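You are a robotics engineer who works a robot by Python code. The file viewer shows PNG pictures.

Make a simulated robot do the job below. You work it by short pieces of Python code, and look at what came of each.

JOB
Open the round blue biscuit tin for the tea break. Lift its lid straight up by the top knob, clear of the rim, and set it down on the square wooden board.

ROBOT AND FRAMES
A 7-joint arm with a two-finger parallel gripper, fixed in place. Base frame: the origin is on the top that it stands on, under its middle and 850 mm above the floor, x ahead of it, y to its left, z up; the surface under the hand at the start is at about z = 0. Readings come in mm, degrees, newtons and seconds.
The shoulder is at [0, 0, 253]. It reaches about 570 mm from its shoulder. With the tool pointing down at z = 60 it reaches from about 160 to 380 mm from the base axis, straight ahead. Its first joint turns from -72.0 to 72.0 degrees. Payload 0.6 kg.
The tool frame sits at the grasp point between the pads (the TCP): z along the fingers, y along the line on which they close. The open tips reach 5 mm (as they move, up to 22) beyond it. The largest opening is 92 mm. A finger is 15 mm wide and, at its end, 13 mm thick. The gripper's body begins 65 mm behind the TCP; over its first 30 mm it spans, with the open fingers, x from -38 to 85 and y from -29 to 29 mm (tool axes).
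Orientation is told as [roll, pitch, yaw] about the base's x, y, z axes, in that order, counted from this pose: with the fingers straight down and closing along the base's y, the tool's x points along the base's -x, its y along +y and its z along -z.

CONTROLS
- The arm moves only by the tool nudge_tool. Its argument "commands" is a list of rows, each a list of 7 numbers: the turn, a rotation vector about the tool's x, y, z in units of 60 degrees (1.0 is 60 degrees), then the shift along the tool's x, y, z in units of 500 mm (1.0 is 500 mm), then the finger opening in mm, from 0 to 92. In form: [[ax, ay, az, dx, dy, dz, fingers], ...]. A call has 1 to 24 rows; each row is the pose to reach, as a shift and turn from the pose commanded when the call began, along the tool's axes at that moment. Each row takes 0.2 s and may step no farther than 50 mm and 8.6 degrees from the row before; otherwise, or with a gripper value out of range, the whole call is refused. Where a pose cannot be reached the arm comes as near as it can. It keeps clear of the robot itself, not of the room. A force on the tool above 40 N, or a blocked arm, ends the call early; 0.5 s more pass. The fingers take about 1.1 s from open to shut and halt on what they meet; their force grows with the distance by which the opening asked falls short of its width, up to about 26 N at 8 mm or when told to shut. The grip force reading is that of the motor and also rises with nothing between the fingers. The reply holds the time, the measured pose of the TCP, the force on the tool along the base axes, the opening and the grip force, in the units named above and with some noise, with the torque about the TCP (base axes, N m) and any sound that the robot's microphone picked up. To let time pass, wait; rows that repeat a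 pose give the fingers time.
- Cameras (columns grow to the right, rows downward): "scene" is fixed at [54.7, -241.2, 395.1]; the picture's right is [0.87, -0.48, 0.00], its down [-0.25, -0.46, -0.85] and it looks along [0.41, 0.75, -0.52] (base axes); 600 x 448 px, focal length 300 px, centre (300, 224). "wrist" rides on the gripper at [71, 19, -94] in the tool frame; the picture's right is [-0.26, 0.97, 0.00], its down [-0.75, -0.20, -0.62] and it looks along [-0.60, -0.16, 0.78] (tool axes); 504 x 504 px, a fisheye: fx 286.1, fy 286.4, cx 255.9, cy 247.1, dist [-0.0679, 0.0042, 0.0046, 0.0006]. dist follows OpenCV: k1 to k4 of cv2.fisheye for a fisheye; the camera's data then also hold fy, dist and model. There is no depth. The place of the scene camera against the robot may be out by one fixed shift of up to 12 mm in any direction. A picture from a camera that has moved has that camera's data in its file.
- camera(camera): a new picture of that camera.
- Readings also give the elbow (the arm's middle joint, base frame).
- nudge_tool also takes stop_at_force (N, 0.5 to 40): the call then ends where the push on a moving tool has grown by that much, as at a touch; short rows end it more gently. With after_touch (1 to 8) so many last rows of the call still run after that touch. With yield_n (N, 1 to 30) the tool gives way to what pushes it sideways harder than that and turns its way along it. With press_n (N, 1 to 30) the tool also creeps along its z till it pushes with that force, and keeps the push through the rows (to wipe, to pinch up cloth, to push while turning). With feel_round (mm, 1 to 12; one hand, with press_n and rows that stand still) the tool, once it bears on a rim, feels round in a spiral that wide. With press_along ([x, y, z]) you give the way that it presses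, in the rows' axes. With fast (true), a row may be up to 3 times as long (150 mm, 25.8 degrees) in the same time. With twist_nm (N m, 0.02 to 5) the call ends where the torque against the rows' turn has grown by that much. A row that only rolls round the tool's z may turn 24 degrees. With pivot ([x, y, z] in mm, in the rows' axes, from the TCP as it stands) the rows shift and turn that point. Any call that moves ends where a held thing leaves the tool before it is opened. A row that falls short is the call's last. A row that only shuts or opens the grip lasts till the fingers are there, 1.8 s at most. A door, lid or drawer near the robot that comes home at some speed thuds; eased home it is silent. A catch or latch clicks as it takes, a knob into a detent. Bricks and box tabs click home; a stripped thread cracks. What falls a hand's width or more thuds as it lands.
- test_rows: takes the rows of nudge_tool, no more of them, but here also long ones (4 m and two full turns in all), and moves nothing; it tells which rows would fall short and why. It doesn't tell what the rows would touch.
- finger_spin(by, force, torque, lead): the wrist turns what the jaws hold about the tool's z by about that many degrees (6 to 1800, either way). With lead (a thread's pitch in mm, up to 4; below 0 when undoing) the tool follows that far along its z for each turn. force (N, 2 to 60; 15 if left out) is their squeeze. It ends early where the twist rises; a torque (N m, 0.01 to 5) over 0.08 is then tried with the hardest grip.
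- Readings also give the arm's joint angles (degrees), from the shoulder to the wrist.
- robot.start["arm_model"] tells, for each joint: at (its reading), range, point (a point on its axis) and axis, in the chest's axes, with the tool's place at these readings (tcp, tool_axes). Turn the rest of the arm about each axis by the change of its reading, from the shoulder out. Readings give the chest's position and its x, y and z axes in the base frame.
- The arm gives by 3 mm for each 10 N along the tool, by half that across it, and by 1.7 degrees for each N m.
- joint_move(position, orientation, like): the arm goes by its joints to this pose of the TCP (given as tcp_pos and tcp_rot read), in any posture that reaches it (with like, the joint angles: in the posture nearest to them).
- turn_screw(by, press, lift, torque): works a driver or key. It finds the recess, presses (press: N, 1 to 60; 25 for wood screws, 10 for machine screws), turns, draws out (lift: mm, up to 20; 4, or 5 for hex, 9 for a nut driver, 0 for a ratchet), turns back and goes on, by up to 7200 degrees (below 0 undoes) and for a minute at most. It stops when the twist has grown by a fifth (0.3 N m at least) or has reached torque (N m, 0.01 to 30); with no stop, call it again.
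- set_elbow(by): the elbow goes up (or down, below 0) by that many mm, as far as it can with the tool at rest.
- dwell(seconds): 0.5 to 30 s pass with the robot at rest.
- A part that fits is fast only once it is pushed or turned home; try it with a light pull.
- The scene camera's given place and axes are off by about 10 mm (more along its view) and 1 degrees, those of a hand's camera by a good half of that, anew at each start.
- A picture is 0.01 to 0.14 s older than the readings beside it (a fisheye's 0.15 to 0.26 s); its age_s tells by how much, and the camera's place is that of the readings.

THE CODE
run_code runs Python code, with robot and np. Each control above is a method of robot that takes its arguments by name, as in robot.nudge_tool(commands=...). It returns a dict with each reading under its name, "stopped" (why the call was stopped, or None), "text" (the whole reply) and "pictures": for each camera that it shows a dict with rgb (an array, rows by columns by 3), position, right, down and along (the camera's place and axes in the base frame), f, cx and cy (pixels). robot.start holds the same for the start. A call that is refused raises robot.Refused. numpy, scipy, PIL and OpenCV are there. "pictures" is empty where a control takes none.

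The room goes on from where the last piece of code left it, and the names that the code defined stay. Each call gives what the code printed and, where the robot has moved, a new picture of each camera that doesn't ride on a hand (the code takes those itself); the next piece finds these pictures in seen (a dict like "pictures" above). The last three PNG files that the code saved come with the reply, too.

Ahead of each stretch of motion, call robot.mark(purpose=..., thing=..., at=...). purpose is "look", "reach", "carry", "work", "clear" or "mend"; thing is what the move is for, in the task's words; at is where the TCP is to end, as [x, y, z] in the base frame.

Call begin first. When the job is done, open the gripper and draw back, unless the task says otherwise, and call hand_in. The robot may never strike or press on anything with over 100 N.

Request:
begin()

```text
The code runs in /workdir/runs/start0.
time: 0.0
tcp_pos: [132.3, 205.1, 242.5]
tcp_rot: [0.0, 0.0, -0.1]
wrist_force: [-0.3, -0.7, -0.4]
ft_torque: [-0.01, 0.0, 0.0]
gripper_width: 92.0
gripper_force: 0.1
joint angles: [-53.6, 9.5, 5.3, 90.8, 4.9, 79.7, 54.0]
elbow: [29.8, 42.2, 434.9]
chest position: [0.7, -0.0, 253.5]
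chest axes: [[1.0, 0.0, 0.0], [0.0, 1.0, 0.0], [0.0, 0.0, 1.0]]
at 0 s; pictures: scene
```

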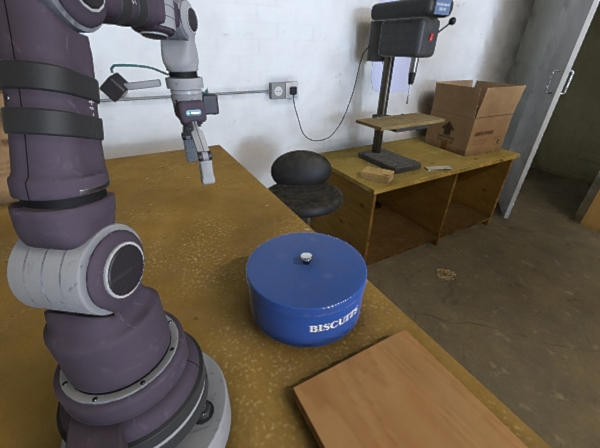

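```python
from PIL import Image
import cv2
print(robot.start.keys())
print(robot.start['arm_model'])
s=robot.start['pictures']['scene']
print({k:v for k,v in s.items() if k!='rgb'})
im=Image.fromarray(s['rgb'])
im.crop((220,200,600,448)).resize((1520,992),Image.BICUBIC).save('s0.png')
w=robot.camera(camera='wrist')['pictures']['wrist']
print({k:v for k,v in w.items() if k!='rgb'})
Image.fromarray(w['rgb']).resize((1008,1008),Image.BICUBIC).save('w0.png')
```

```text
dict_keys(['stopped', 'text', 'time', 'tcp_pos', 'tcp_rot', 'wrist_force', 'ft_torque', 'gripper_width', 'gripper_force', 'joint angles', 'elbow', 'chest position', 'chest axes', 'pictures', 'arm_model'])
{'at': [-53.62, 9.51, 5.28, 90.8, 4.88, 79.7, 54.03], 'range': [[-69.0, 69.0], [-84.0, 118.0], [-147.0, 147.0], [2.0, 147.0], [-84.0, 84.0], [-115.0, 115.0], [-172.0, 172.0]], 'point': [[0.0, 0.0, -103.0], [0.0, 0.0, 0.0], [5.6, 7.6, 56.2], [30.1, 44.4, 183.7], [104.9, 168.2, 180.5], [132.2, 205.7, 172.0], [132.2, 205.7, 114.0]], 'axis': [[0.0, 0.0, -1.0], [-0.8051, 0.5932, 0.0], [0.098, 0.133, 0.9863], [-0.8555, 0.5175, 0.0152], [-0.1051, -0.1448, -0.9839], [-0.8093, 0.5874, 0.0], [0.0, 0.0, -1.0]], 'slides': [False, False, False, False, False, False, False], 'tcp': [132.2, 205.7, -12.0], 'tool_axes': [[-1.0, 0.0001, 0.0], [0.0001, 1.0, 0.0], [0.0, 0.0, -1.0]]}
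{'position': array([  54.7, -241.2,  395.1]), 'right': array([ 0.8747, -0.4846,  0.    ]), 'down': array([-0.2533, -0.4572, -0.8526]), 'along': array([ 0.4131,  0.7458, -0.5226]), 'f': 299.8, 'cx': 300.0, 'cy': 224.0, 'age_s': 0.047}
{'position': array([ 62.5, 224.4, 335. ]), 'right': array([ 2.612e-01,  9.653e-01, -7.000e-04]), 'down': array([ 0.7544, -0.2037,  0.624 ]), 'along': array([ 0.6022, -0.1635, -0.7814]), 'f': 286.1, 'cx': 255.9, 'cy': 247.1, 'fy': 286.4, 'dist': array([-0.0679,  0.0042,  0.0046,  0.0006]), 'model': 'fisheye', 'age_s': 0.22}
at 0 s; pictures: s0.png, w0.png
```

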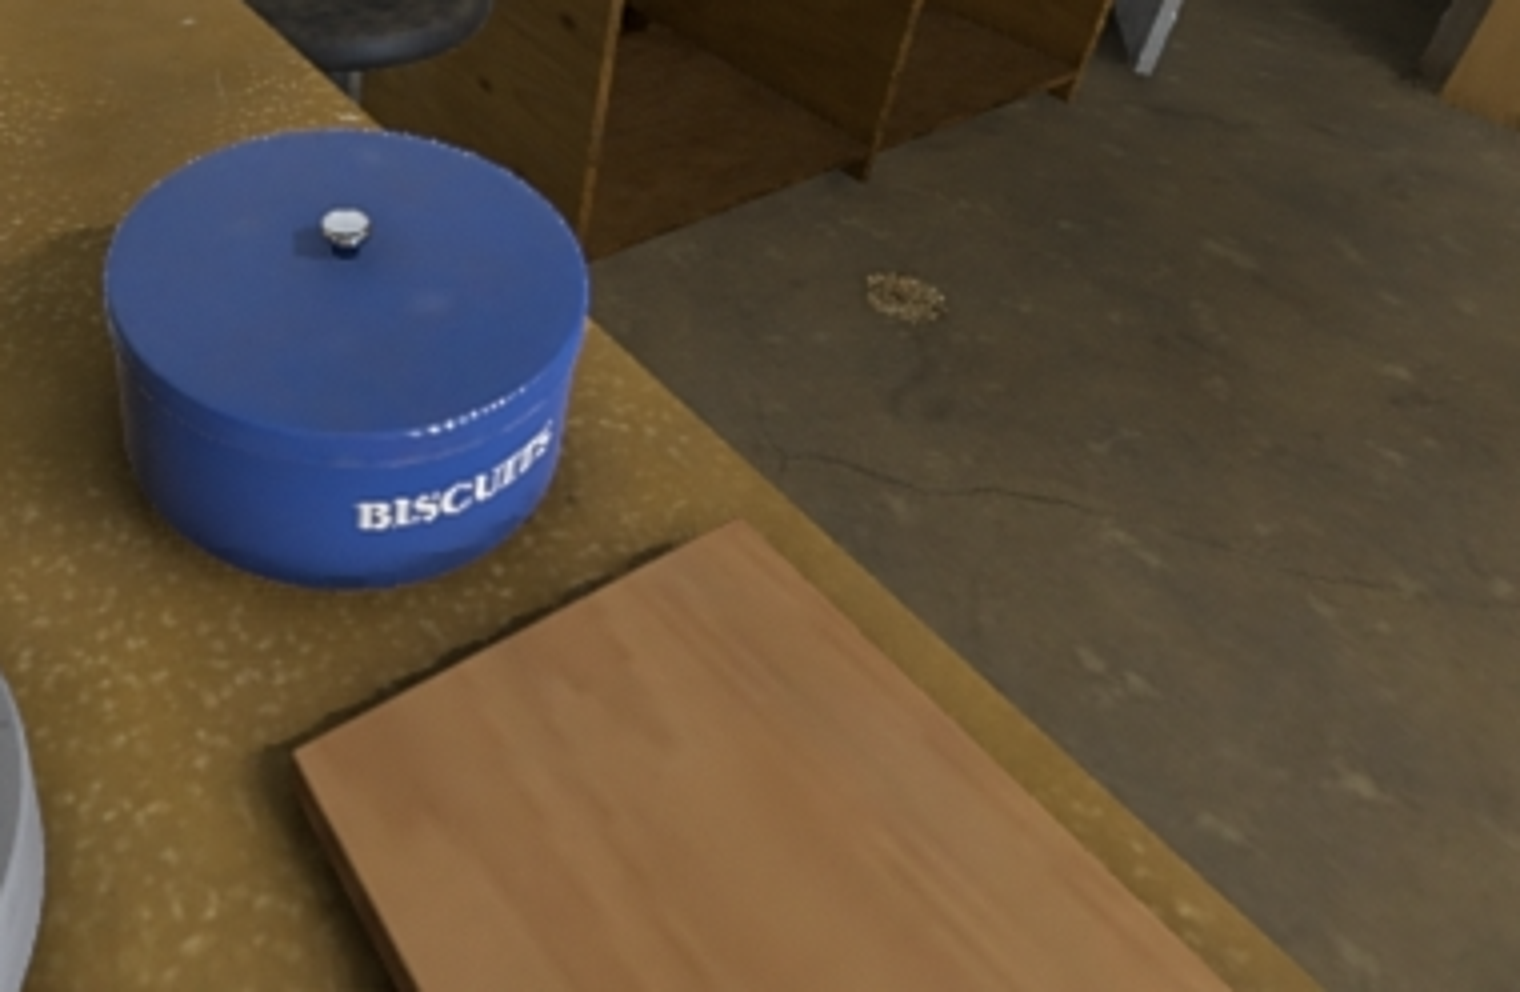

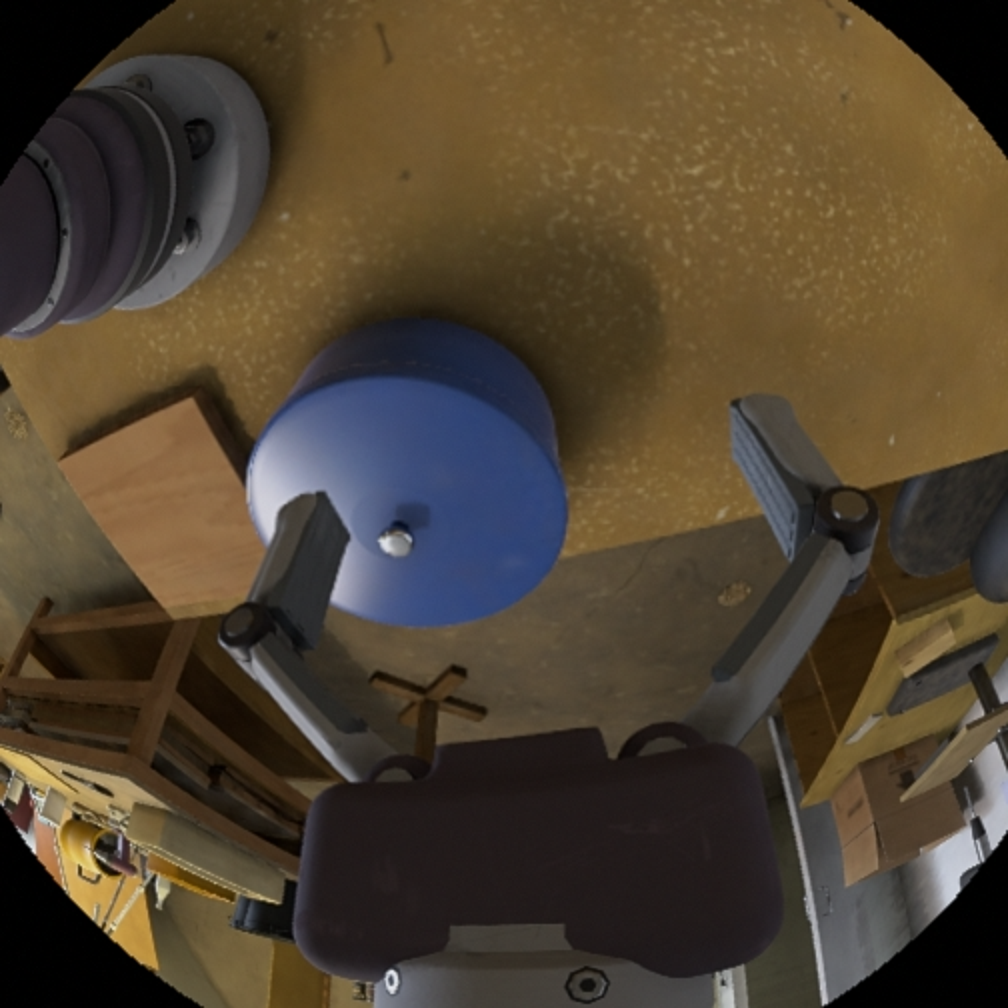

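```python
def ray(c,u,v):
    if c.get('model')=='fisheye':
        K=np.array([[c['f'],0,c['cx']],[0,c['fy'],c['cy']],[0,0,1.]])
        x,y=cv2.fisheye.undistortPoints(np.array([[[u,v]]],float),K,np.array(c['dist'],float))[0,0]
    else:
        x,y=(u-c['cx'])/c['f'],(v-c['cy'])/c['f']
    d=x*np.array(c['right'])+y*np.array(c['down'])+np.array(c['along'])
    return np.array(c['position'],float),d/np.linalg.norm(d)
def proj(c,P):
    P=np.atleast_2d(P)-c['position']
    X=np.stack([P@c['right'],P@c['down'],P@c['along']],1)
    if c.get('model')=='fisheye':
        r=np.hypot(X[:,0],X[:,1]); th=np.arctan2(r,X[:,2]); k=c['dist']
        td=th*(1+k[0]*th**2+k[1]*th**4+k[2]*th**6+k[3]*th**8)
        return np.stack([c['cx']+c['f']*td*X[:,0]/r,c['cy']+c['fy']*td*X[:,1]/r],1)
    return np.stack([c['cx']+c['f']*X[:,0]/X[:,2],c['cy']+c['f']*X[:,1]/X[:,2]],1)
def onz(c,u,v,z):
    o,d=ray(c,u,v); return o+d*(z-o[2])/d[2]
def tri(*rs):
    A=sum(np.eye(3)-np.outer(d,d) for o,d in rs); b=sum((np.eye(3)-np.outer(d,d))@o for o,d in rs)
    p=np.linalg.solve(A,b); return p,[np.linalg.norm(np.cross(p-o,d)) for o,d in rs]
np.set_printoptions(precision=1,suppress=True)
S=lambda x,y:(220+(x+.5)/4-.5,200+(y+.5)/4-.5)
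W=lambda x,y:((x+.5)/2-.5,(y+.5)/2-.5)
print('knob',tri(ray(s,*S(345,222)),ray(w,*W(395,544))))
print('board near',tri(ray(s,*S(295,752)),ray(w,*W(193,397))))
for z in (0,10,15,20):
    print(z,[onz(s,*S(*p),z) for p in [(295,752),(740,520),(1235,992),(420,992)]],[onz(w,*W(*p),z) for p in [(193,397),(58,462),(171,618)]])
from scipy.optimize import least_squares
def circ(P):
    r=least_squares(lambda q:np.hypot(P[:,0]-q[0],P[:,1]-q[1])-q[2],[*P[:,:2].mean(0),80]);return r.x,np.std(r.fun)
sp=[(106,285),(130,205),(200,157),(330,129),(450,146),(540,195),(588,285),(560,355),(480,410),(350,436),(230,417),(140,360)]
wp=[(248,480),(275,420),(330,385),(400,377),(470,395),(540,447),(567,515),(540,582),(480,618),(420,627),(360,618)]
for z in (70,80,90,100,110):
    print(z,circ(np.array([onz(s,*S(*p),z) for p in sp])),circ(np.array([onz(w,*W(*p),z) for p in wp])))
print(circ(np.array([onz(s,*S(*p),0) for p in [(150,505),(200,548),(270,580),(350,590),(430,578),(500,545),(540,500)]])))
print(circ(np.array([onz(w,*W(*p),0) for p in [(320,352),(360,328),(410,319),(460,325),(500,345),(535,380)]])))
Image.fromarray(s['rgb']).crop((286,240,326,280)).resize((800,800),Image.BICUBIC).save('a.png')
Image.fromarray(w['rgb']).crop((178,248,218,288)).resize((800,800),Image.BICUBIC).save('b.png')
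```

```text
knob (array([258. ,  99.5,  96.2]), [np.float64(4.816835821247995), np.float64(4.816835821247964)])
board near (array([158.7, -43.4,  11.3]), [np.float64(4.541559074577303), np.float64(4.541559074577319)])
0 [array([156.9, -38.4,   0. ]), array([356.7, -41.7,   0. ]), array([ 358.4, -229.1,   -0. ]), array([ 155.6, -116.7,   -0. ])] [array([166.9, -53.6,   0. ]), array([ 166.2, -261.9,    0. ]), array([ 392.6, -267.9,    0. ])]
10 [array([154.3, -43.6,  10. ]), array([349.1, -46.7,  10. ]), array([ 350.7, -229.4,   10. ]), array([ 153.1, -119.9,   10. ])] [array([163.8, -45.3,  10. ]), array([ 163.1, -247.4,   10. ]), array([ 382.8, -253.2,   10. ])]
15 [array([153. , -46.1,  15. ]), array([345.3, -49.3,  15. ]), array([ 346.8, -229.5,   15. ]), array([ 151.8, -121.5,   15. ])] [array([162.3, -41.2,  15. ]), array([ 161.5, -240.1,   15. ]), array([ 377.9, -245.8,   15. ])]
20 [array([151.7, -48.7,  20. ]), array([341.4, -51.8,  20. ]), array([ 343. , -229.7,   20. ]), array([ 150.5, -123. ,   20. ])] [array([160.7, -37. ,  20. ]), array([ 160. , -232.9,   20. ]), array([ 372.9, -238.5,   20. ])]
70 (array([257.1, 104.7, 100.9]), np.float64(0.9099686094906348)) (array([271.8,  94.1, 103.9]), np.float64(0.6707768927302565))
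80 (array([250.9,  94. ,  97.8]), np.float64(0.8819781877899048)) (array([263.9,  99.1, 100. ]), np.float64(0.6454645571555224))
90 (array([244.7,  83.4,  94.7]), np.float64(0.853987766089184)) (array([256. , 104. ,  96.1]), np.float64(0.6201522215808057))
100 (array([238.4,  72.7,  91.6]), np.float64(0.8259973443884675)) (array([248.1, 108.9,  92.2]), np.float64(0.5948398860060878))
110 (array([232.2,  62.1,  88.5]), np.float64(0.798006922687723)) (array([240.2, 113.8,  88.2]), np.float64(0.5695275504313592))
(array([250. ,  92.1,  97.5]), np.float64(0.3865142762874567))
(array([261.2, 100.3,  98.2]), np.float64(0.35921544499769453))
at 0 s; pictures: a.png, b.png
```

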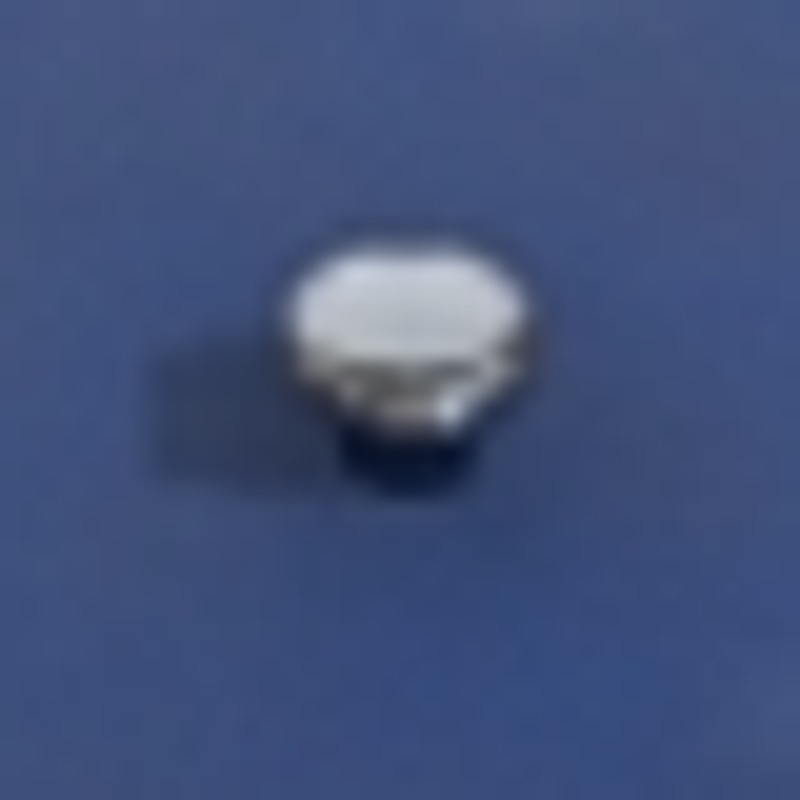

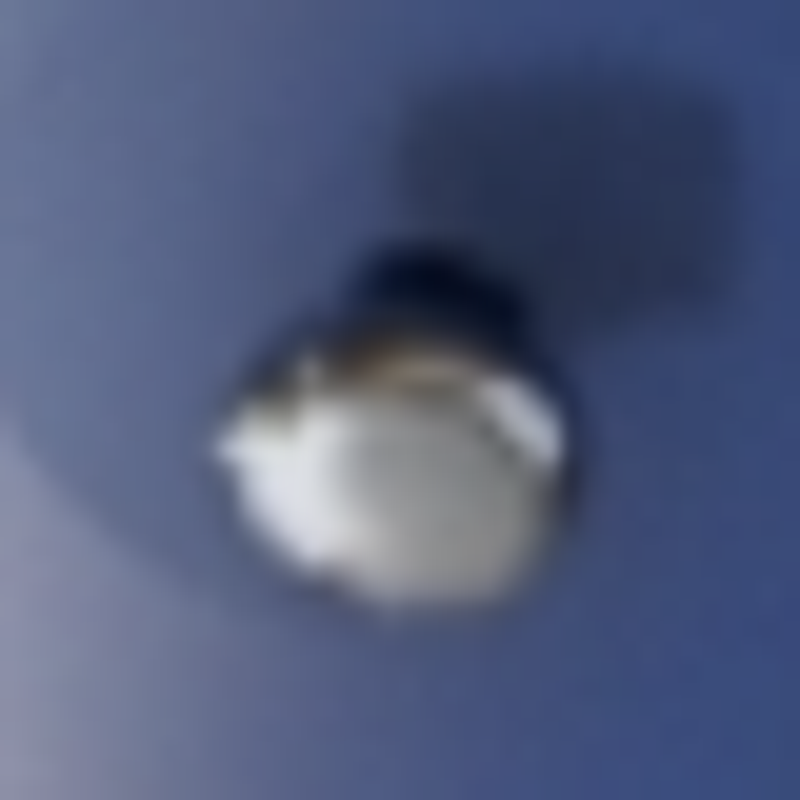

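```python
cmd=np.array(robot.start['tcp_pos'],float); grip=92.
def rows_to(pts,gs):
    return [[0,0,0,-(p[0]-cmd[0])/500,(p[1]-cmd[1])/500,-(p[2]-cmd[2])/500,float(g)] for p,g in zip(pts,gs)]
def line(to,n,g=None):
    to=np.array(to,float); g=grip if g is None else g
    t=np.arange(1,n+1)/n; e=t*t*(3-2*t)
    return [cmd+(to-cmd)*k for k in e],[grip+(g-grip)*k for k in t]
def go(pts,gs,**kw):
    global cmd,grip
    r=robot.nudge_tool(commands=rows_to(pts,gs),**kw)
    cmd=np.array(pts[-1],float) if not r['stopped'] else np.array(r['tcp_pos'],float); grip=gs[-1]
    print(r['text']); return r
pts,gs=line([256,98,155],9,48)
print(robot.test_rows(commands=rows_to(pts,gs))['text'])
robot.mark(purpose='reach',thing='top knob of the biscuit tin lid',at=[256,98,106])
r=go(pts,gs)
r1=robot.camera(camera='wrist');w1=r1['pictures']['wrist']
Image.fromarray(w1['rgb']).resize((1008,1008),Image.BICUBIC).save('w1.png')
s1=robot.camera(camera='scene')['pictures']['scene']
Image.fromarray(s1['rgb']).crop((230,140,390,300)).resize((960,960),Image.BICUBIC).save('s1.png')
```

```text
every row is in reach
time: 2.2
tcp_pos: [255.4, 99.7, 152.4]
tcp_rot: [0.0, 0.1, -0.1]
wrist_force: [-0.5, 0.7, 0.0]
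ft_torque: [0.01, -0.02, 0.04]
gripper_width: 47.5
gripper_force: 0.1
joint angles: [-28.4, 25.0, -11.2, 96.7, -9.0, 58.5, 25.9]
elbow: [88.7, 43.4, 416.7]
joints allow a turn about the tool's z of: [190.0, -230.0]
chest position: [0.7, -0.0, 253.5]
chest axes: [[1.0, 0.0, 0.0], [0.0, 1.0, 0.0], [0.0, 0.0, 1.0]]
at 2 s; pictures: scene, w1.png, s1.png
```

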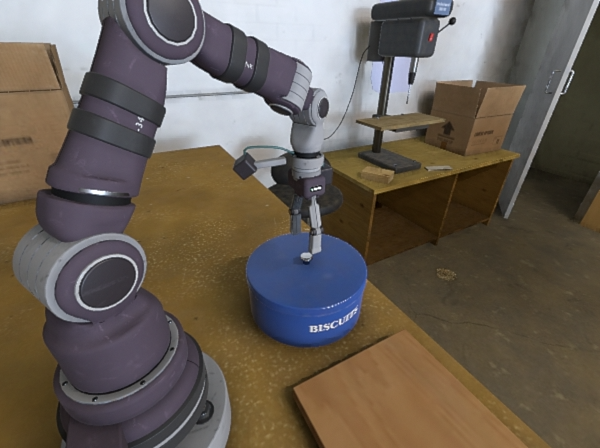

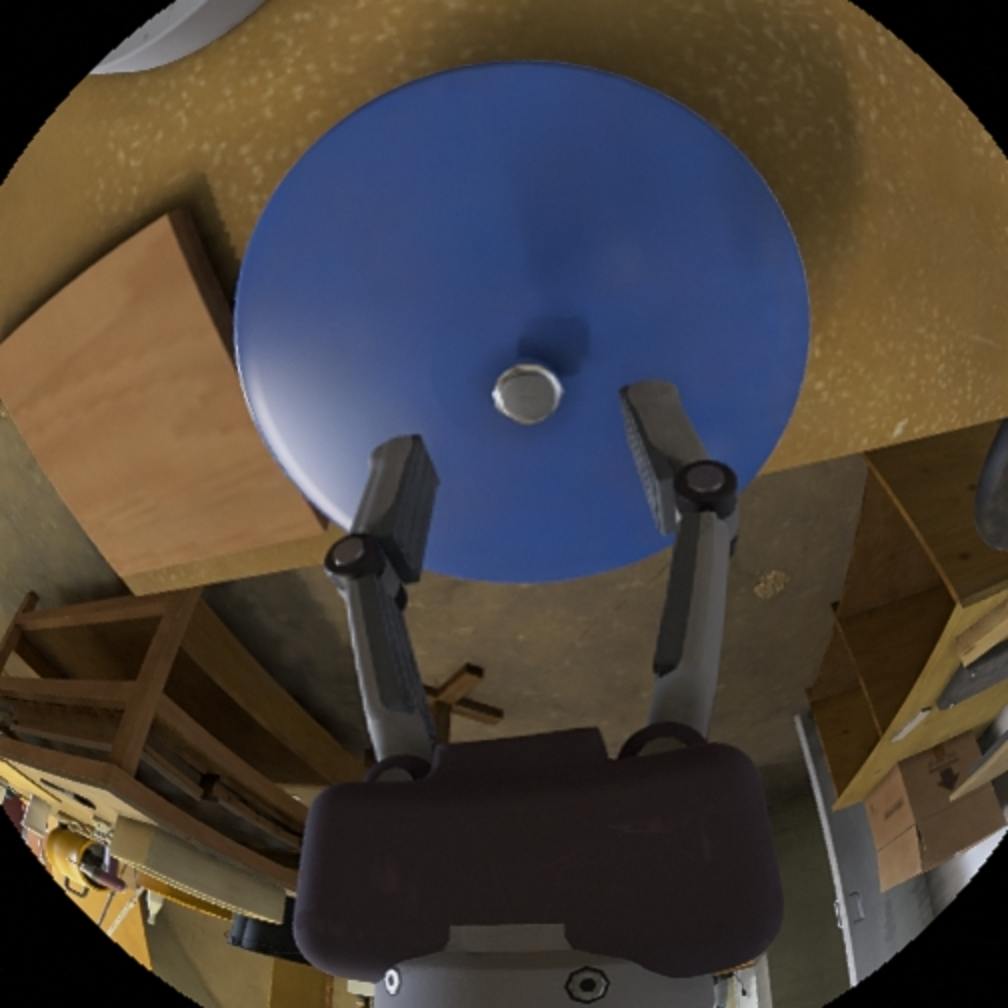

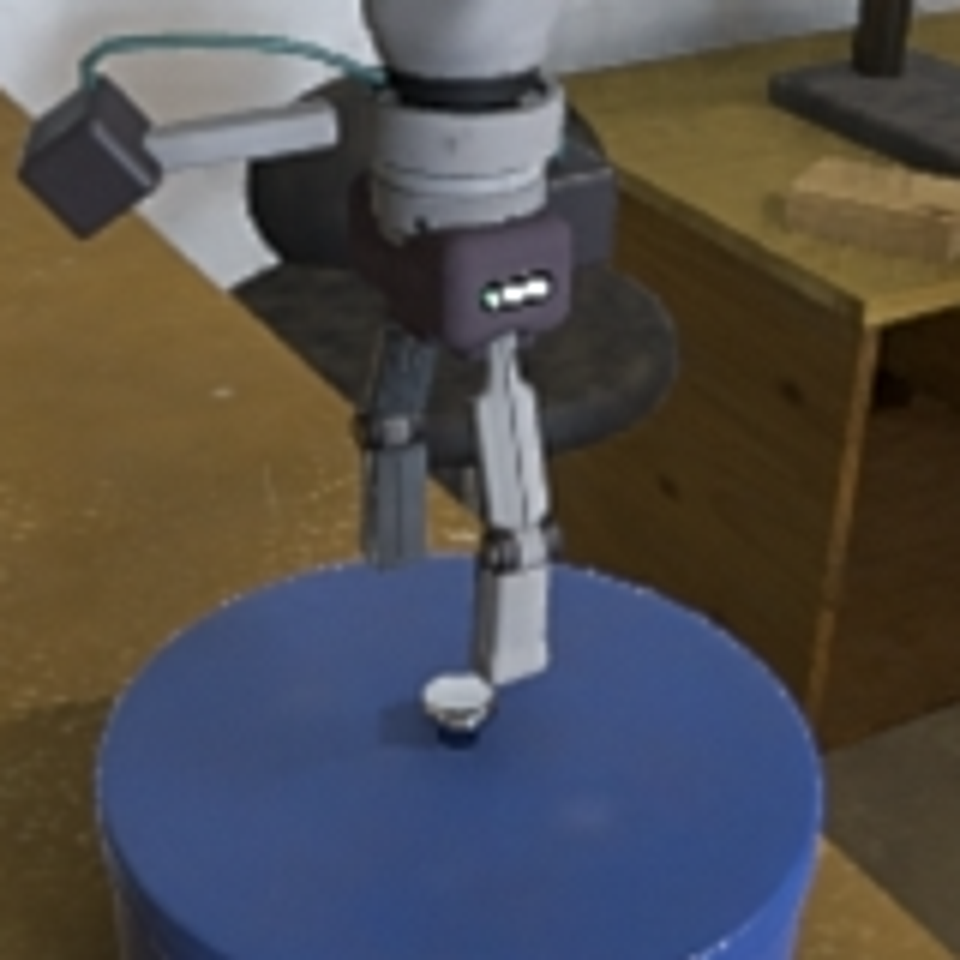

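```python
print(r1['text']); print({k:v for k,v in w1.items() if k!='rgb'})
print('knob ww',tri(ray(w1,*W(528,396)),ray(w,*W(395,544))))
print('knob sw',tri(ray(w1,*W(528,396)),ray(s,*S(345,222))))
print('board near',tri(ray(w1,*W(166,214)),ray(w,*W(193,397))))
print('board far',tri(ray(w1,*W(123,577)),ray(w,*W(165,609))))
print('board far2',tri(ray(w1,*W(325,532)),ray(s,*S(740,520))))
wp1=[(234,325),(262,215),(340,120),(430,76),(520,61),(620,76),(720,132),(790,235),(810,325),(795,410),(760,475),(620,570),(530,583),(450,576),(330,520),(265,440)]
for z in (70,75,80,85,90):
    print(z,circ(np.array([onz(w1,*W(*p),z) for p in wp1])),circ(np.array([onz(w,*W(*p),z) for p in wp])))
for z in (10,15,20):print(z,[onz(w1,*W(*p),z) for p in [(166,214),(123,577),(325,532)]])
from PIL import ImageDraw
def overlay(c,pts,box,k,name):
    im=Image.fromarray(c['rgb']).crop(box); im=im.resize((im.width*k,im.height*k),Image.BICUBIC); d=ImageDraw.Draw(im)
    for u,v in proj(c,np.array(pts)):
        x,y=(u-box[0]+.5)*k-.5,(v-box[1]+.5)*k-.5; d.ellipse((x-3,y-3,x+3,y+3),fill='red')
    im.save(name)
T=np.array(r1['tcp_pos'])
P=[T+[dx,dy,-dz] for dx in(-7.5,7.5) for dy in(-23.75,23.75) for dz in (20,)]
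overlay(w1,P,(160,160,380,310),6,'a.png')
overlay(s1,P+[T+[dx,dy,-20] for dx in(-7.5,7.5) for dy in(-36.75,36.75)],(280,200,340,275),14,'b.png')
T0=np.array(robot.start['tcp_pos'])
overlay(w,[T0+[dx,dy,-5] for dx in(-7.5,7.5) for dy in(-46,46)],(100,170,450,350),4,'c.png')
```

```text
taken
{'position': array([183.7, 118.6, 246.4]), 'right': array([ 0.3,  1. , -0. ]), 'down': array([ 0.8, -0.2,  0.6]), 'along': array([ 0.6, -0.2, -0.8]), 'f': 286.1, 'cx': 255.9, 'cy': 247.1, 'fy': 286.4, 'dist': array([-0.1,  0. ,  0. ,  0. ]), 'model': 'fisheye', 'age_s': 0.198}
knob ww (array([260.8, 101.5, 101.4]), [np.float64(0.8841935594959239), np.float64(0.8841935594958877)])
knob sw (array([260.5, 101.7,  92.9]), [np.float64(5.0617010821533075), np.float64(5.061701082153354)])
board near (array([161.6, -39. ,  17.1]), [np.float64(0.3490465355070278), np.float64(0.34904653550704834)])
board far (array([ 365.4, -246. ,   11.3]), [np.float64(1.313940712195216), np.float64(1.3139407121952047)])
board far2 (array([358.4, -43.7,   7.7]), [np.float64(5.96268148012143), np.float64(5.962681480121513)])
70 (array([268.5, 100.1, 106.7]), np.float64(0.5554674060130402)) (array([271.8,  94.1, 103.9]), np.float64(0.6707768927302565))
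75 (array([266.1, 100.7, 103.7]), np.float64(0.5397228650262728)) (array([267.9,  96.6, 102. ]), np.float64(0.6581207249429063))
80 (array([263.7, 101.2, 100.7]), np.float64(0.5239783240395044)) (array([263.9,  99.1, 100. ]), np.float64(0.6454645571555224))
85 (array([261.3, 101.7,  97.7]), np.float64(0.5082337830527398)) (array([260. , 101.5,  98. ]), np.float64(0.6328083893681736))
90 (array([258.9, 102.2,  94.6]), np.float64(0.4924892420659816)) (array([256. , 104. ,  96.1]), np.float64(0.6201522215808057))
10 [array([161.1, -43.5,  10. ]), array([ 365.2, -245.7,   10. ]), array([364.1, -44.6,  10. ])]
15 [array([161.5, -40.1,  15. ]), array([ 361.4, -238. ,   15. ]), array([360.3, -41.2,  15. ])]
20 [array([162. , -36.6,  20. ]), array([ 357.6, -230.3,   20. ]), array([356.5, -37.7,  20. ])]
Traceback (most recent call last):
  File "code4", line 18, in <module>
    T=np.array(r1['tcp_pos'])
               ~~^^^^^^^^^^^
KeyError: 'tcp_pos'
at 2 s; pictures: none, as the robot has not moved
```

```python
T=np.array(r['tcp_pos'])
P=[T+[dx,dy,-dz] for dx in(-7.5,7.5) for dy in(-23.75,23.75) for dz in (20,)]
overlay(w1,P,(160,160,380,310),6,'a.png')
overlay(s1,P+[T+[dx,dy,-20] for dx in(-7.5,7.5) for dy in(-36.75,36.75)],(280,200,340,275),14,'b.png')
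T0=np.array(robot.start['tcp_pos'])
overlay(w,[T0+[dx,dy,-5] for dx in(-7.5,7.5) for dy in(-46,46)],(100,170,450,350),4,'c.png')
```

```text
at 2 s; pictures: a.png, b.png, c.png
```

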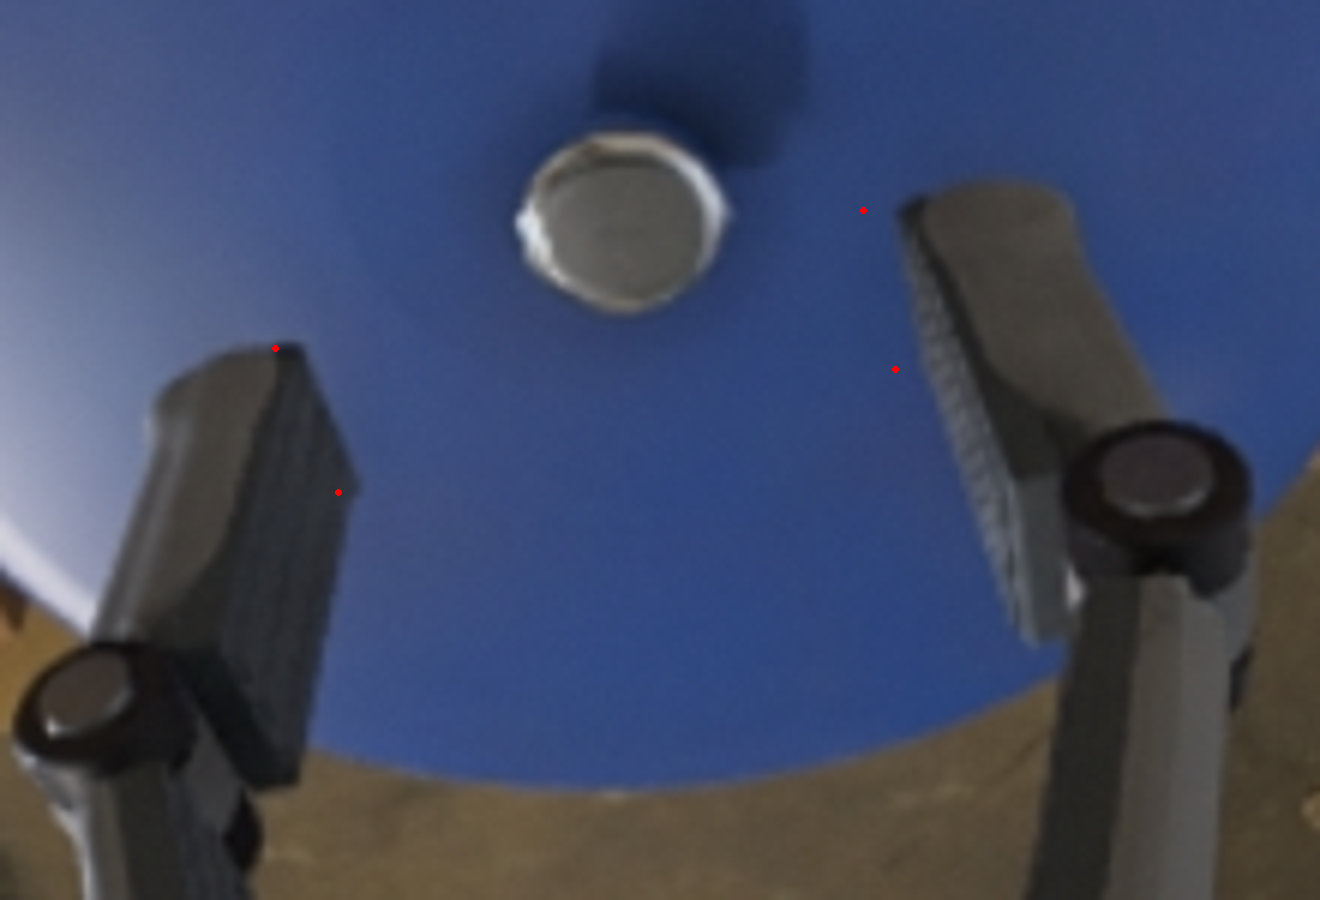

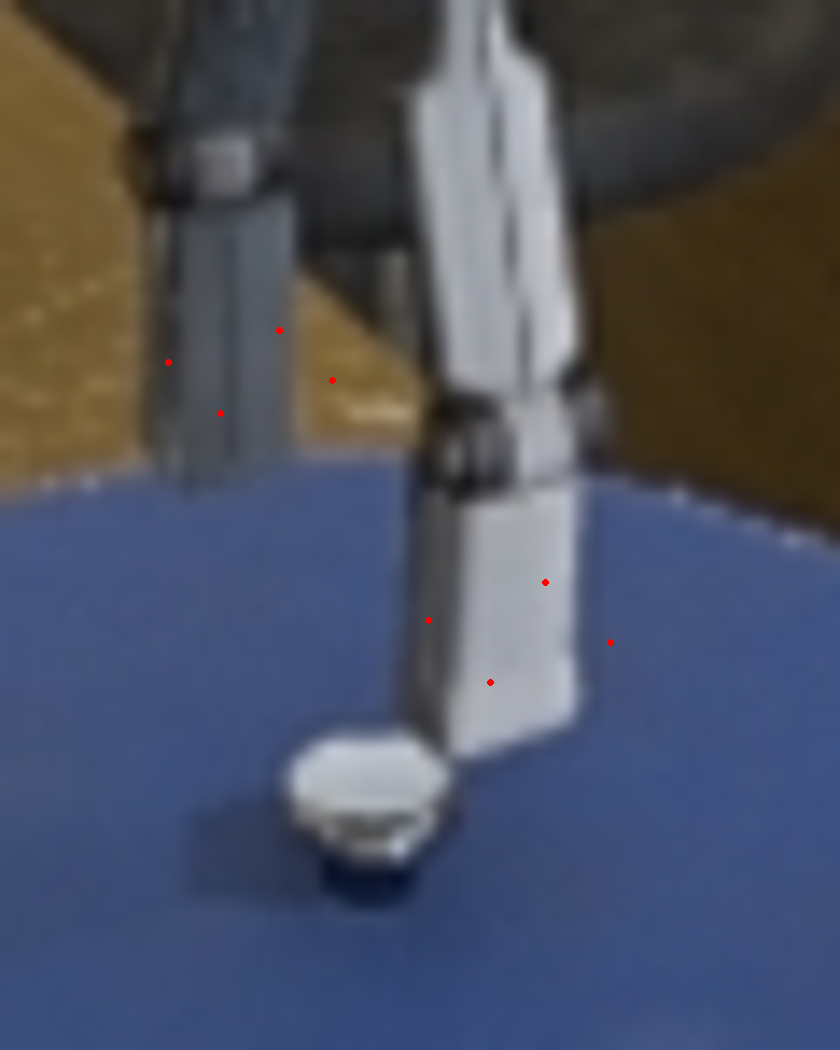

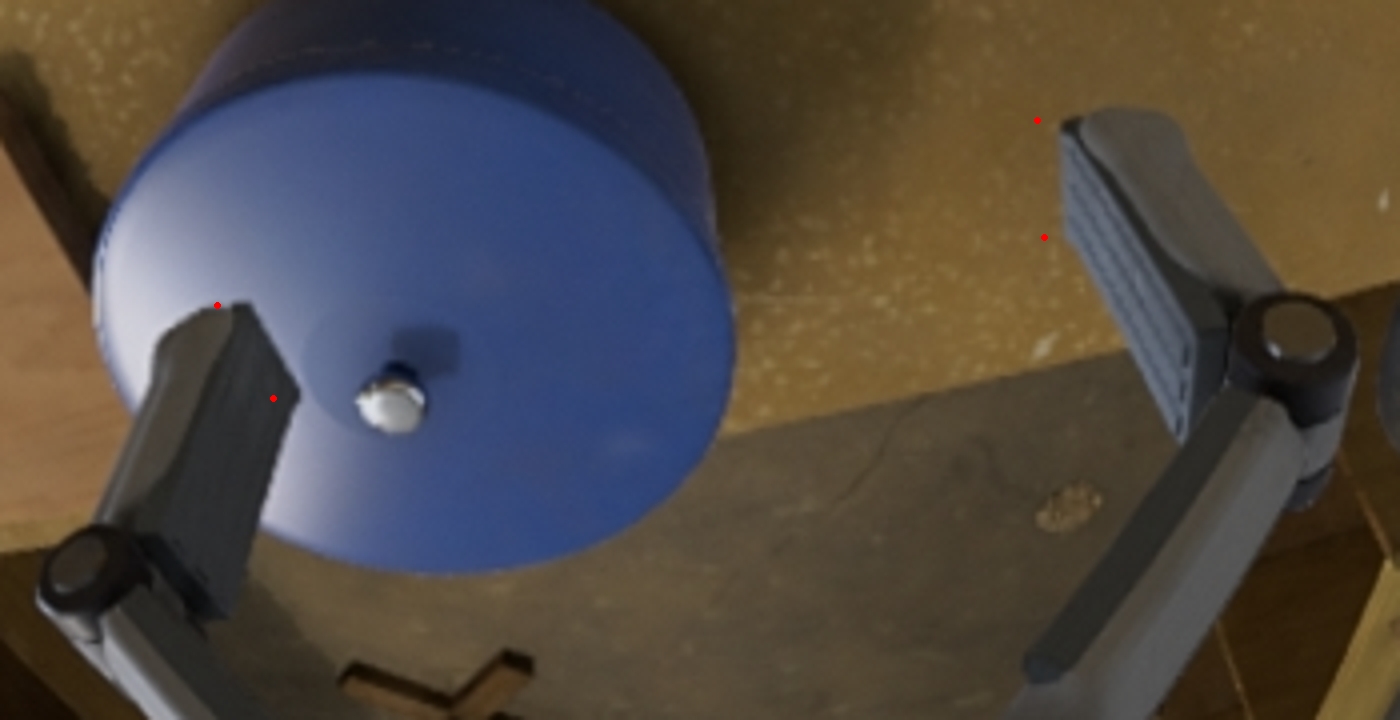

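```python
u,v=W(528,396); us,vs=S(345,222)
print(tri(ray(w1,u-4.5,v),ray(s,us+2.7,vs-5.3)))
tgt=cmd+np.array([260.3,99.2,111])-T
robot.mark(purpose='reach',thing='top knob of the biscuit tin lid',at=[260,99,111])
r=go(*line(tgt,5,34),stop_at_force=6)
w2=robot.camera(camera='wrist')['pictures']['wrist']
Image.fromarray(w2['rgb']).crop((160,130,380,310)).resize((1320,1080),Image.BICUBIC).save('w2.png')
s2=robot.camera(camera='scene')['pictures']['scene']
Image.fromarray(s2['rgb']).crop((270,210,350,290)).resize((960,960),Image.BICUBIC).save('s2.png')
```

```text
(array([260.1,  99.6, 102. ]), [np.float64(0.5226197174822179), np.float64(0.5226197174821275)])
time: 4.4
tcp_pos: [259.9, 98.9, 112.9]
tcp_rot: [-0.1, 0.1, 0.0]
wrist_force: [-0.2, -0.6, -0.1]
ft_torque: [0.04, 0.0, -0.01]
gripper_width: 33.9
gripper_force: 0.0
joint angles: [-27.6, 32.3, -10.8, 98.6, -8.8, 49.4, 25.1]
elbow: [109.0, 54.0, 402.8]
joints allow a turn about the tool's z of: [180.0, -220.0]
chest position: [0.7, -0.0, 253.5]
chest axes: [[1.0, 0.0, 0.0], [0.0, 1.0, 0.0], [0.0, 0.0, 1.0]]
at 4 s; pictures: scene, w2.png, s2.png
```

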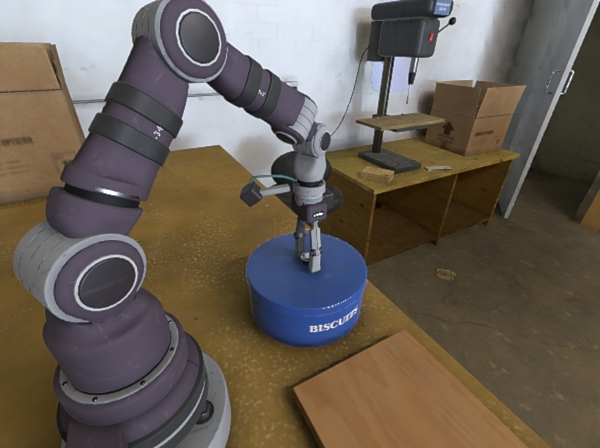

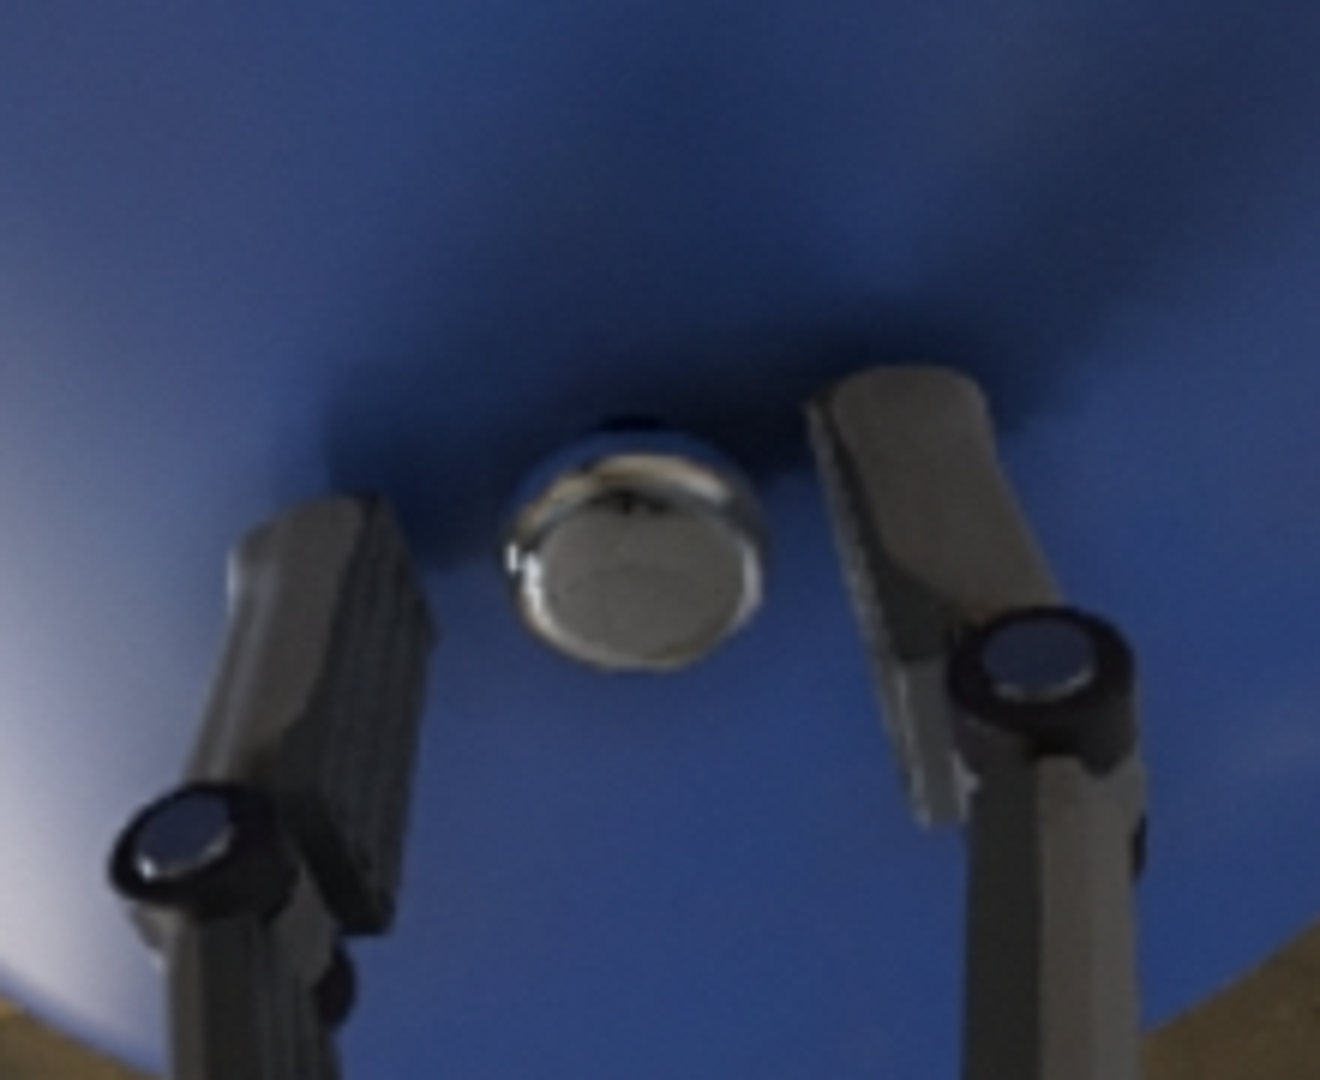

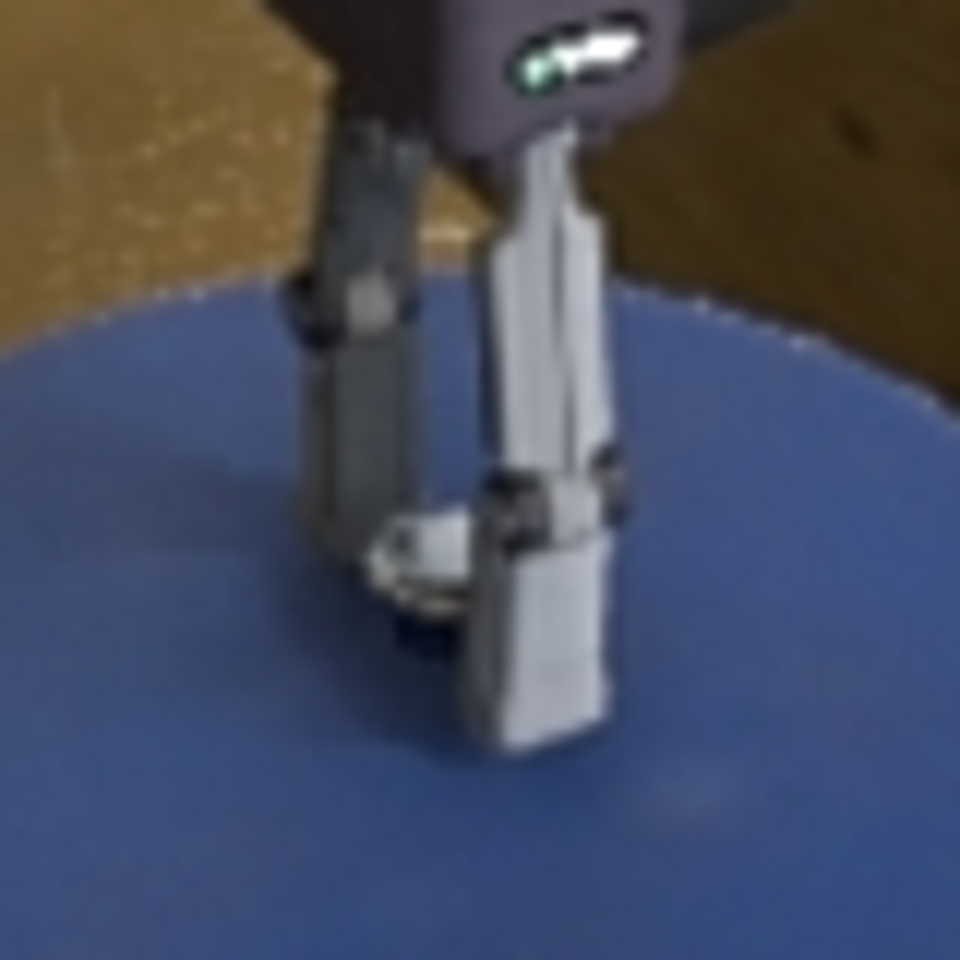

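```python
C=lambda x,y:(160+(x+.5)/6-.5,130+(y+.5)/6-.5)
u2,v2=C(638,583)
print(w2['position'])
print(tri(ray(w2,u2-4.8,v2+.5),ray(s,us+2.7,vs-5.3)))
print(tri(ray(w2,u2-4.8,v2+.5),ray(w1,u-4.5,v+.5)))
for z in (99,101,103): print(onz(w2,u2-4.8,v2+.5,z))
a=C(502,555);b=C(768,545);print(np.linalg.norm(onz(w2,*a,97)-onz(w2,*b,97)))
```

```text
[188.4 118.  205.8]
(array([260. , 101.1, 100.2]), [np.float64(0.584491486159983), np.float64(0.5844914861600041)])
(array([273.5,  97.1,  78.8]), [np.float64(0.7197465879177508), np.float64(0.7197465879177736)])
[260.1 101.   99. ]
[258.7 101.3 101. ]
[257.4 101.6 103. ]
20.247099951316486
at 4 s; pictures: none, as the robot has not moved
```

```python
robot.mark(purpose='reach',thing='top knob of the biscuit tin lid',at=[260,100,111])
p=cmd+[-0.4,1.2,-1.0]
r=go([p]*4,[0]*4)
w3=robot.camera(camera='wrist')['pictures']['wrist']
Image.fromarray(w3['rgb']).crop((160,130,380,310)).resize((1320,1080),Image.BICUBIC).save('w3.png')
```

```text
time: 5.2
tcp_pos: [260.1, 99.5, 112.1]
tcp_rot: [0.0, 0.1, 0.0]
wrist_force: [-0.4, 0.4, 0.4]
mean force: [-0.5, 1.54, 1.0]
ft_torque: [-0.05, 0.0, 0.05]
gripper_width: 21.2
gripper_force: 26.2
joint angles: [-27.6, 32.4, -10.7, 98.6, -8.9, 49.2, 25.1]
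elbow: [109.2, 52.3, 398.1]
joints allow a turn about the tool's z of: [180.0, -220.0]
chest position: [0.7, -0.0, 253.5]
chest axes: [[1.0, 0.0, 0.0], [0.0, 1.0, 0.0], [0.0, 0.0, 1.0]]
at 5 s; pictures: scene, w3.png
```

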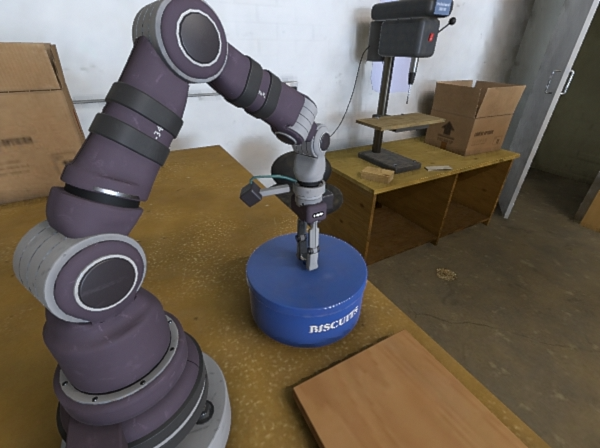

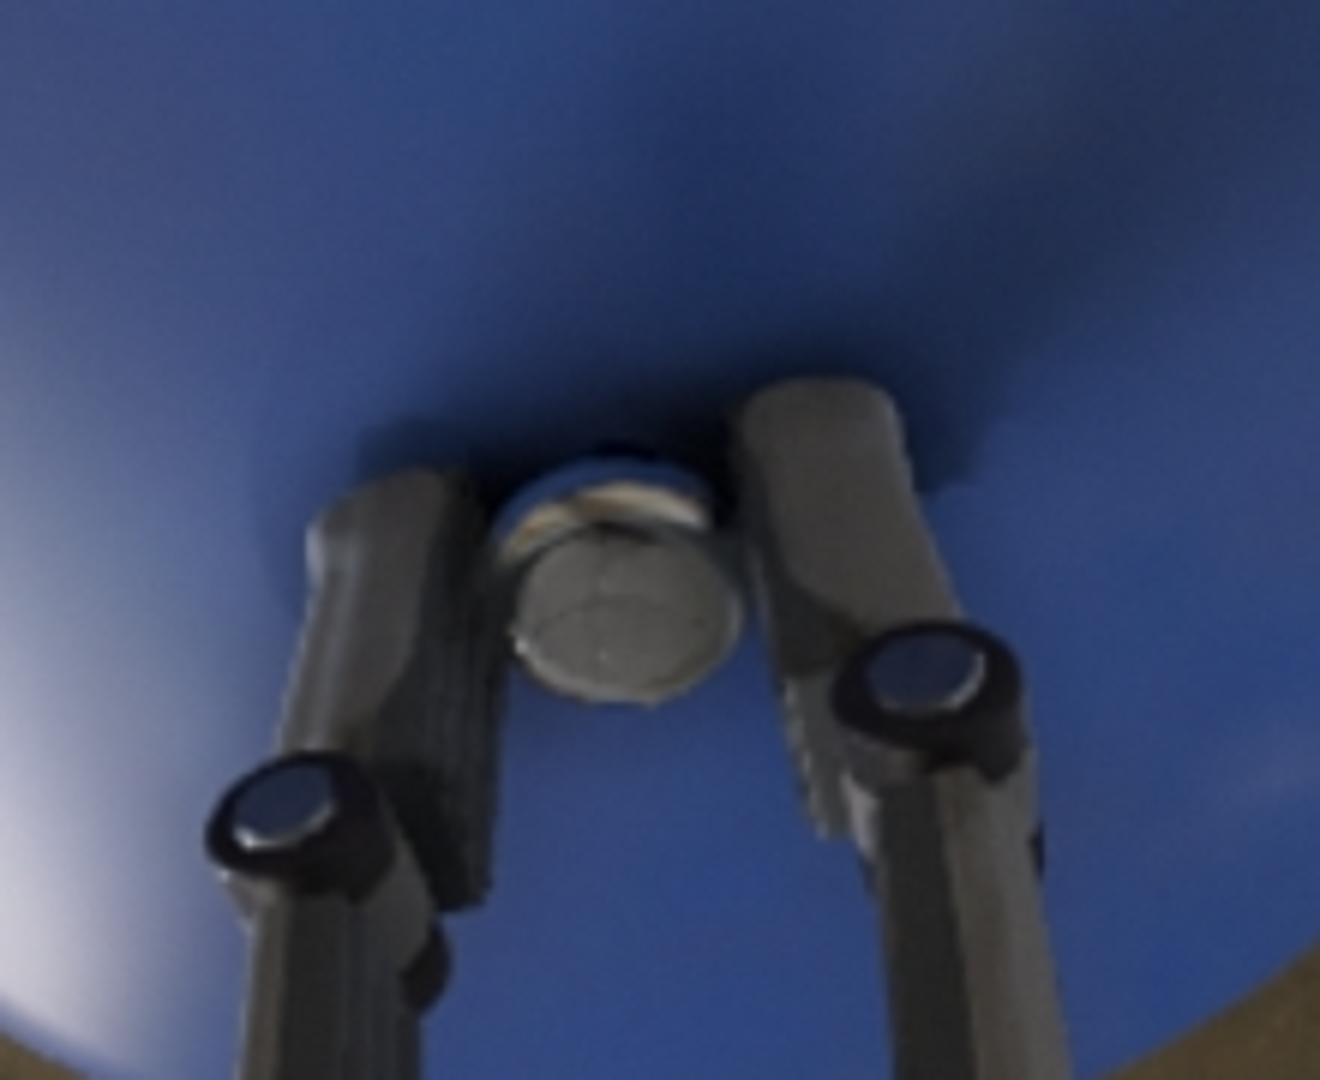

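```python
robot.mark(purpose='carry',thing='biscuit tin lid, straight up clear of the rim',at=[260,100,167])
hs=[1.5,4,8,12,17,23,31,40,49,55]
r=go([cmd+[0,0.3,h] for h in hs],[0]*len(hs))
w4=robot.camera(camera='wrist')['pictures']['wrist']
Image.fromarray(w4['rgb']).resize((1008,1008),Image.BICUBIC).save('w4.png')
s4=robot.camera(camera='scene')['pictures']['scene']
Image.fromarray(s4['rgb']).crop((210,160,410,360)).resize((1000,1000),Image.BICUBIC).save('s4.png')
```

```text
time: 7.6
tcp_pos: [260.9, 100.4, 166.5]
tcp_rot: [0.0, 0.1, 0.0]
wrist_force: [0.1, 0.3, -0.9]
ft_torque: [0.0, 0.02, 0.01]
gripper_width: 21.2
gripper_force: 26.3
joint angles: [-27.0, 25.0, -10.1, 92.1, -9.4, 63.1, 26.1]
elbow: [91.0, 44.0, 415.6]
joints allow a turn about the tool's z of: [190.0, -240.0]
chest position: [0.7, -0.0, 253.5]
chest axes: [[1.0, 0.0, 0.0], [0.0, 1.0, 0.0], [0.0, 0.0, 1.0]]
heard: pop
at 8 s; pictures: scene, w4.png, s4.png
```

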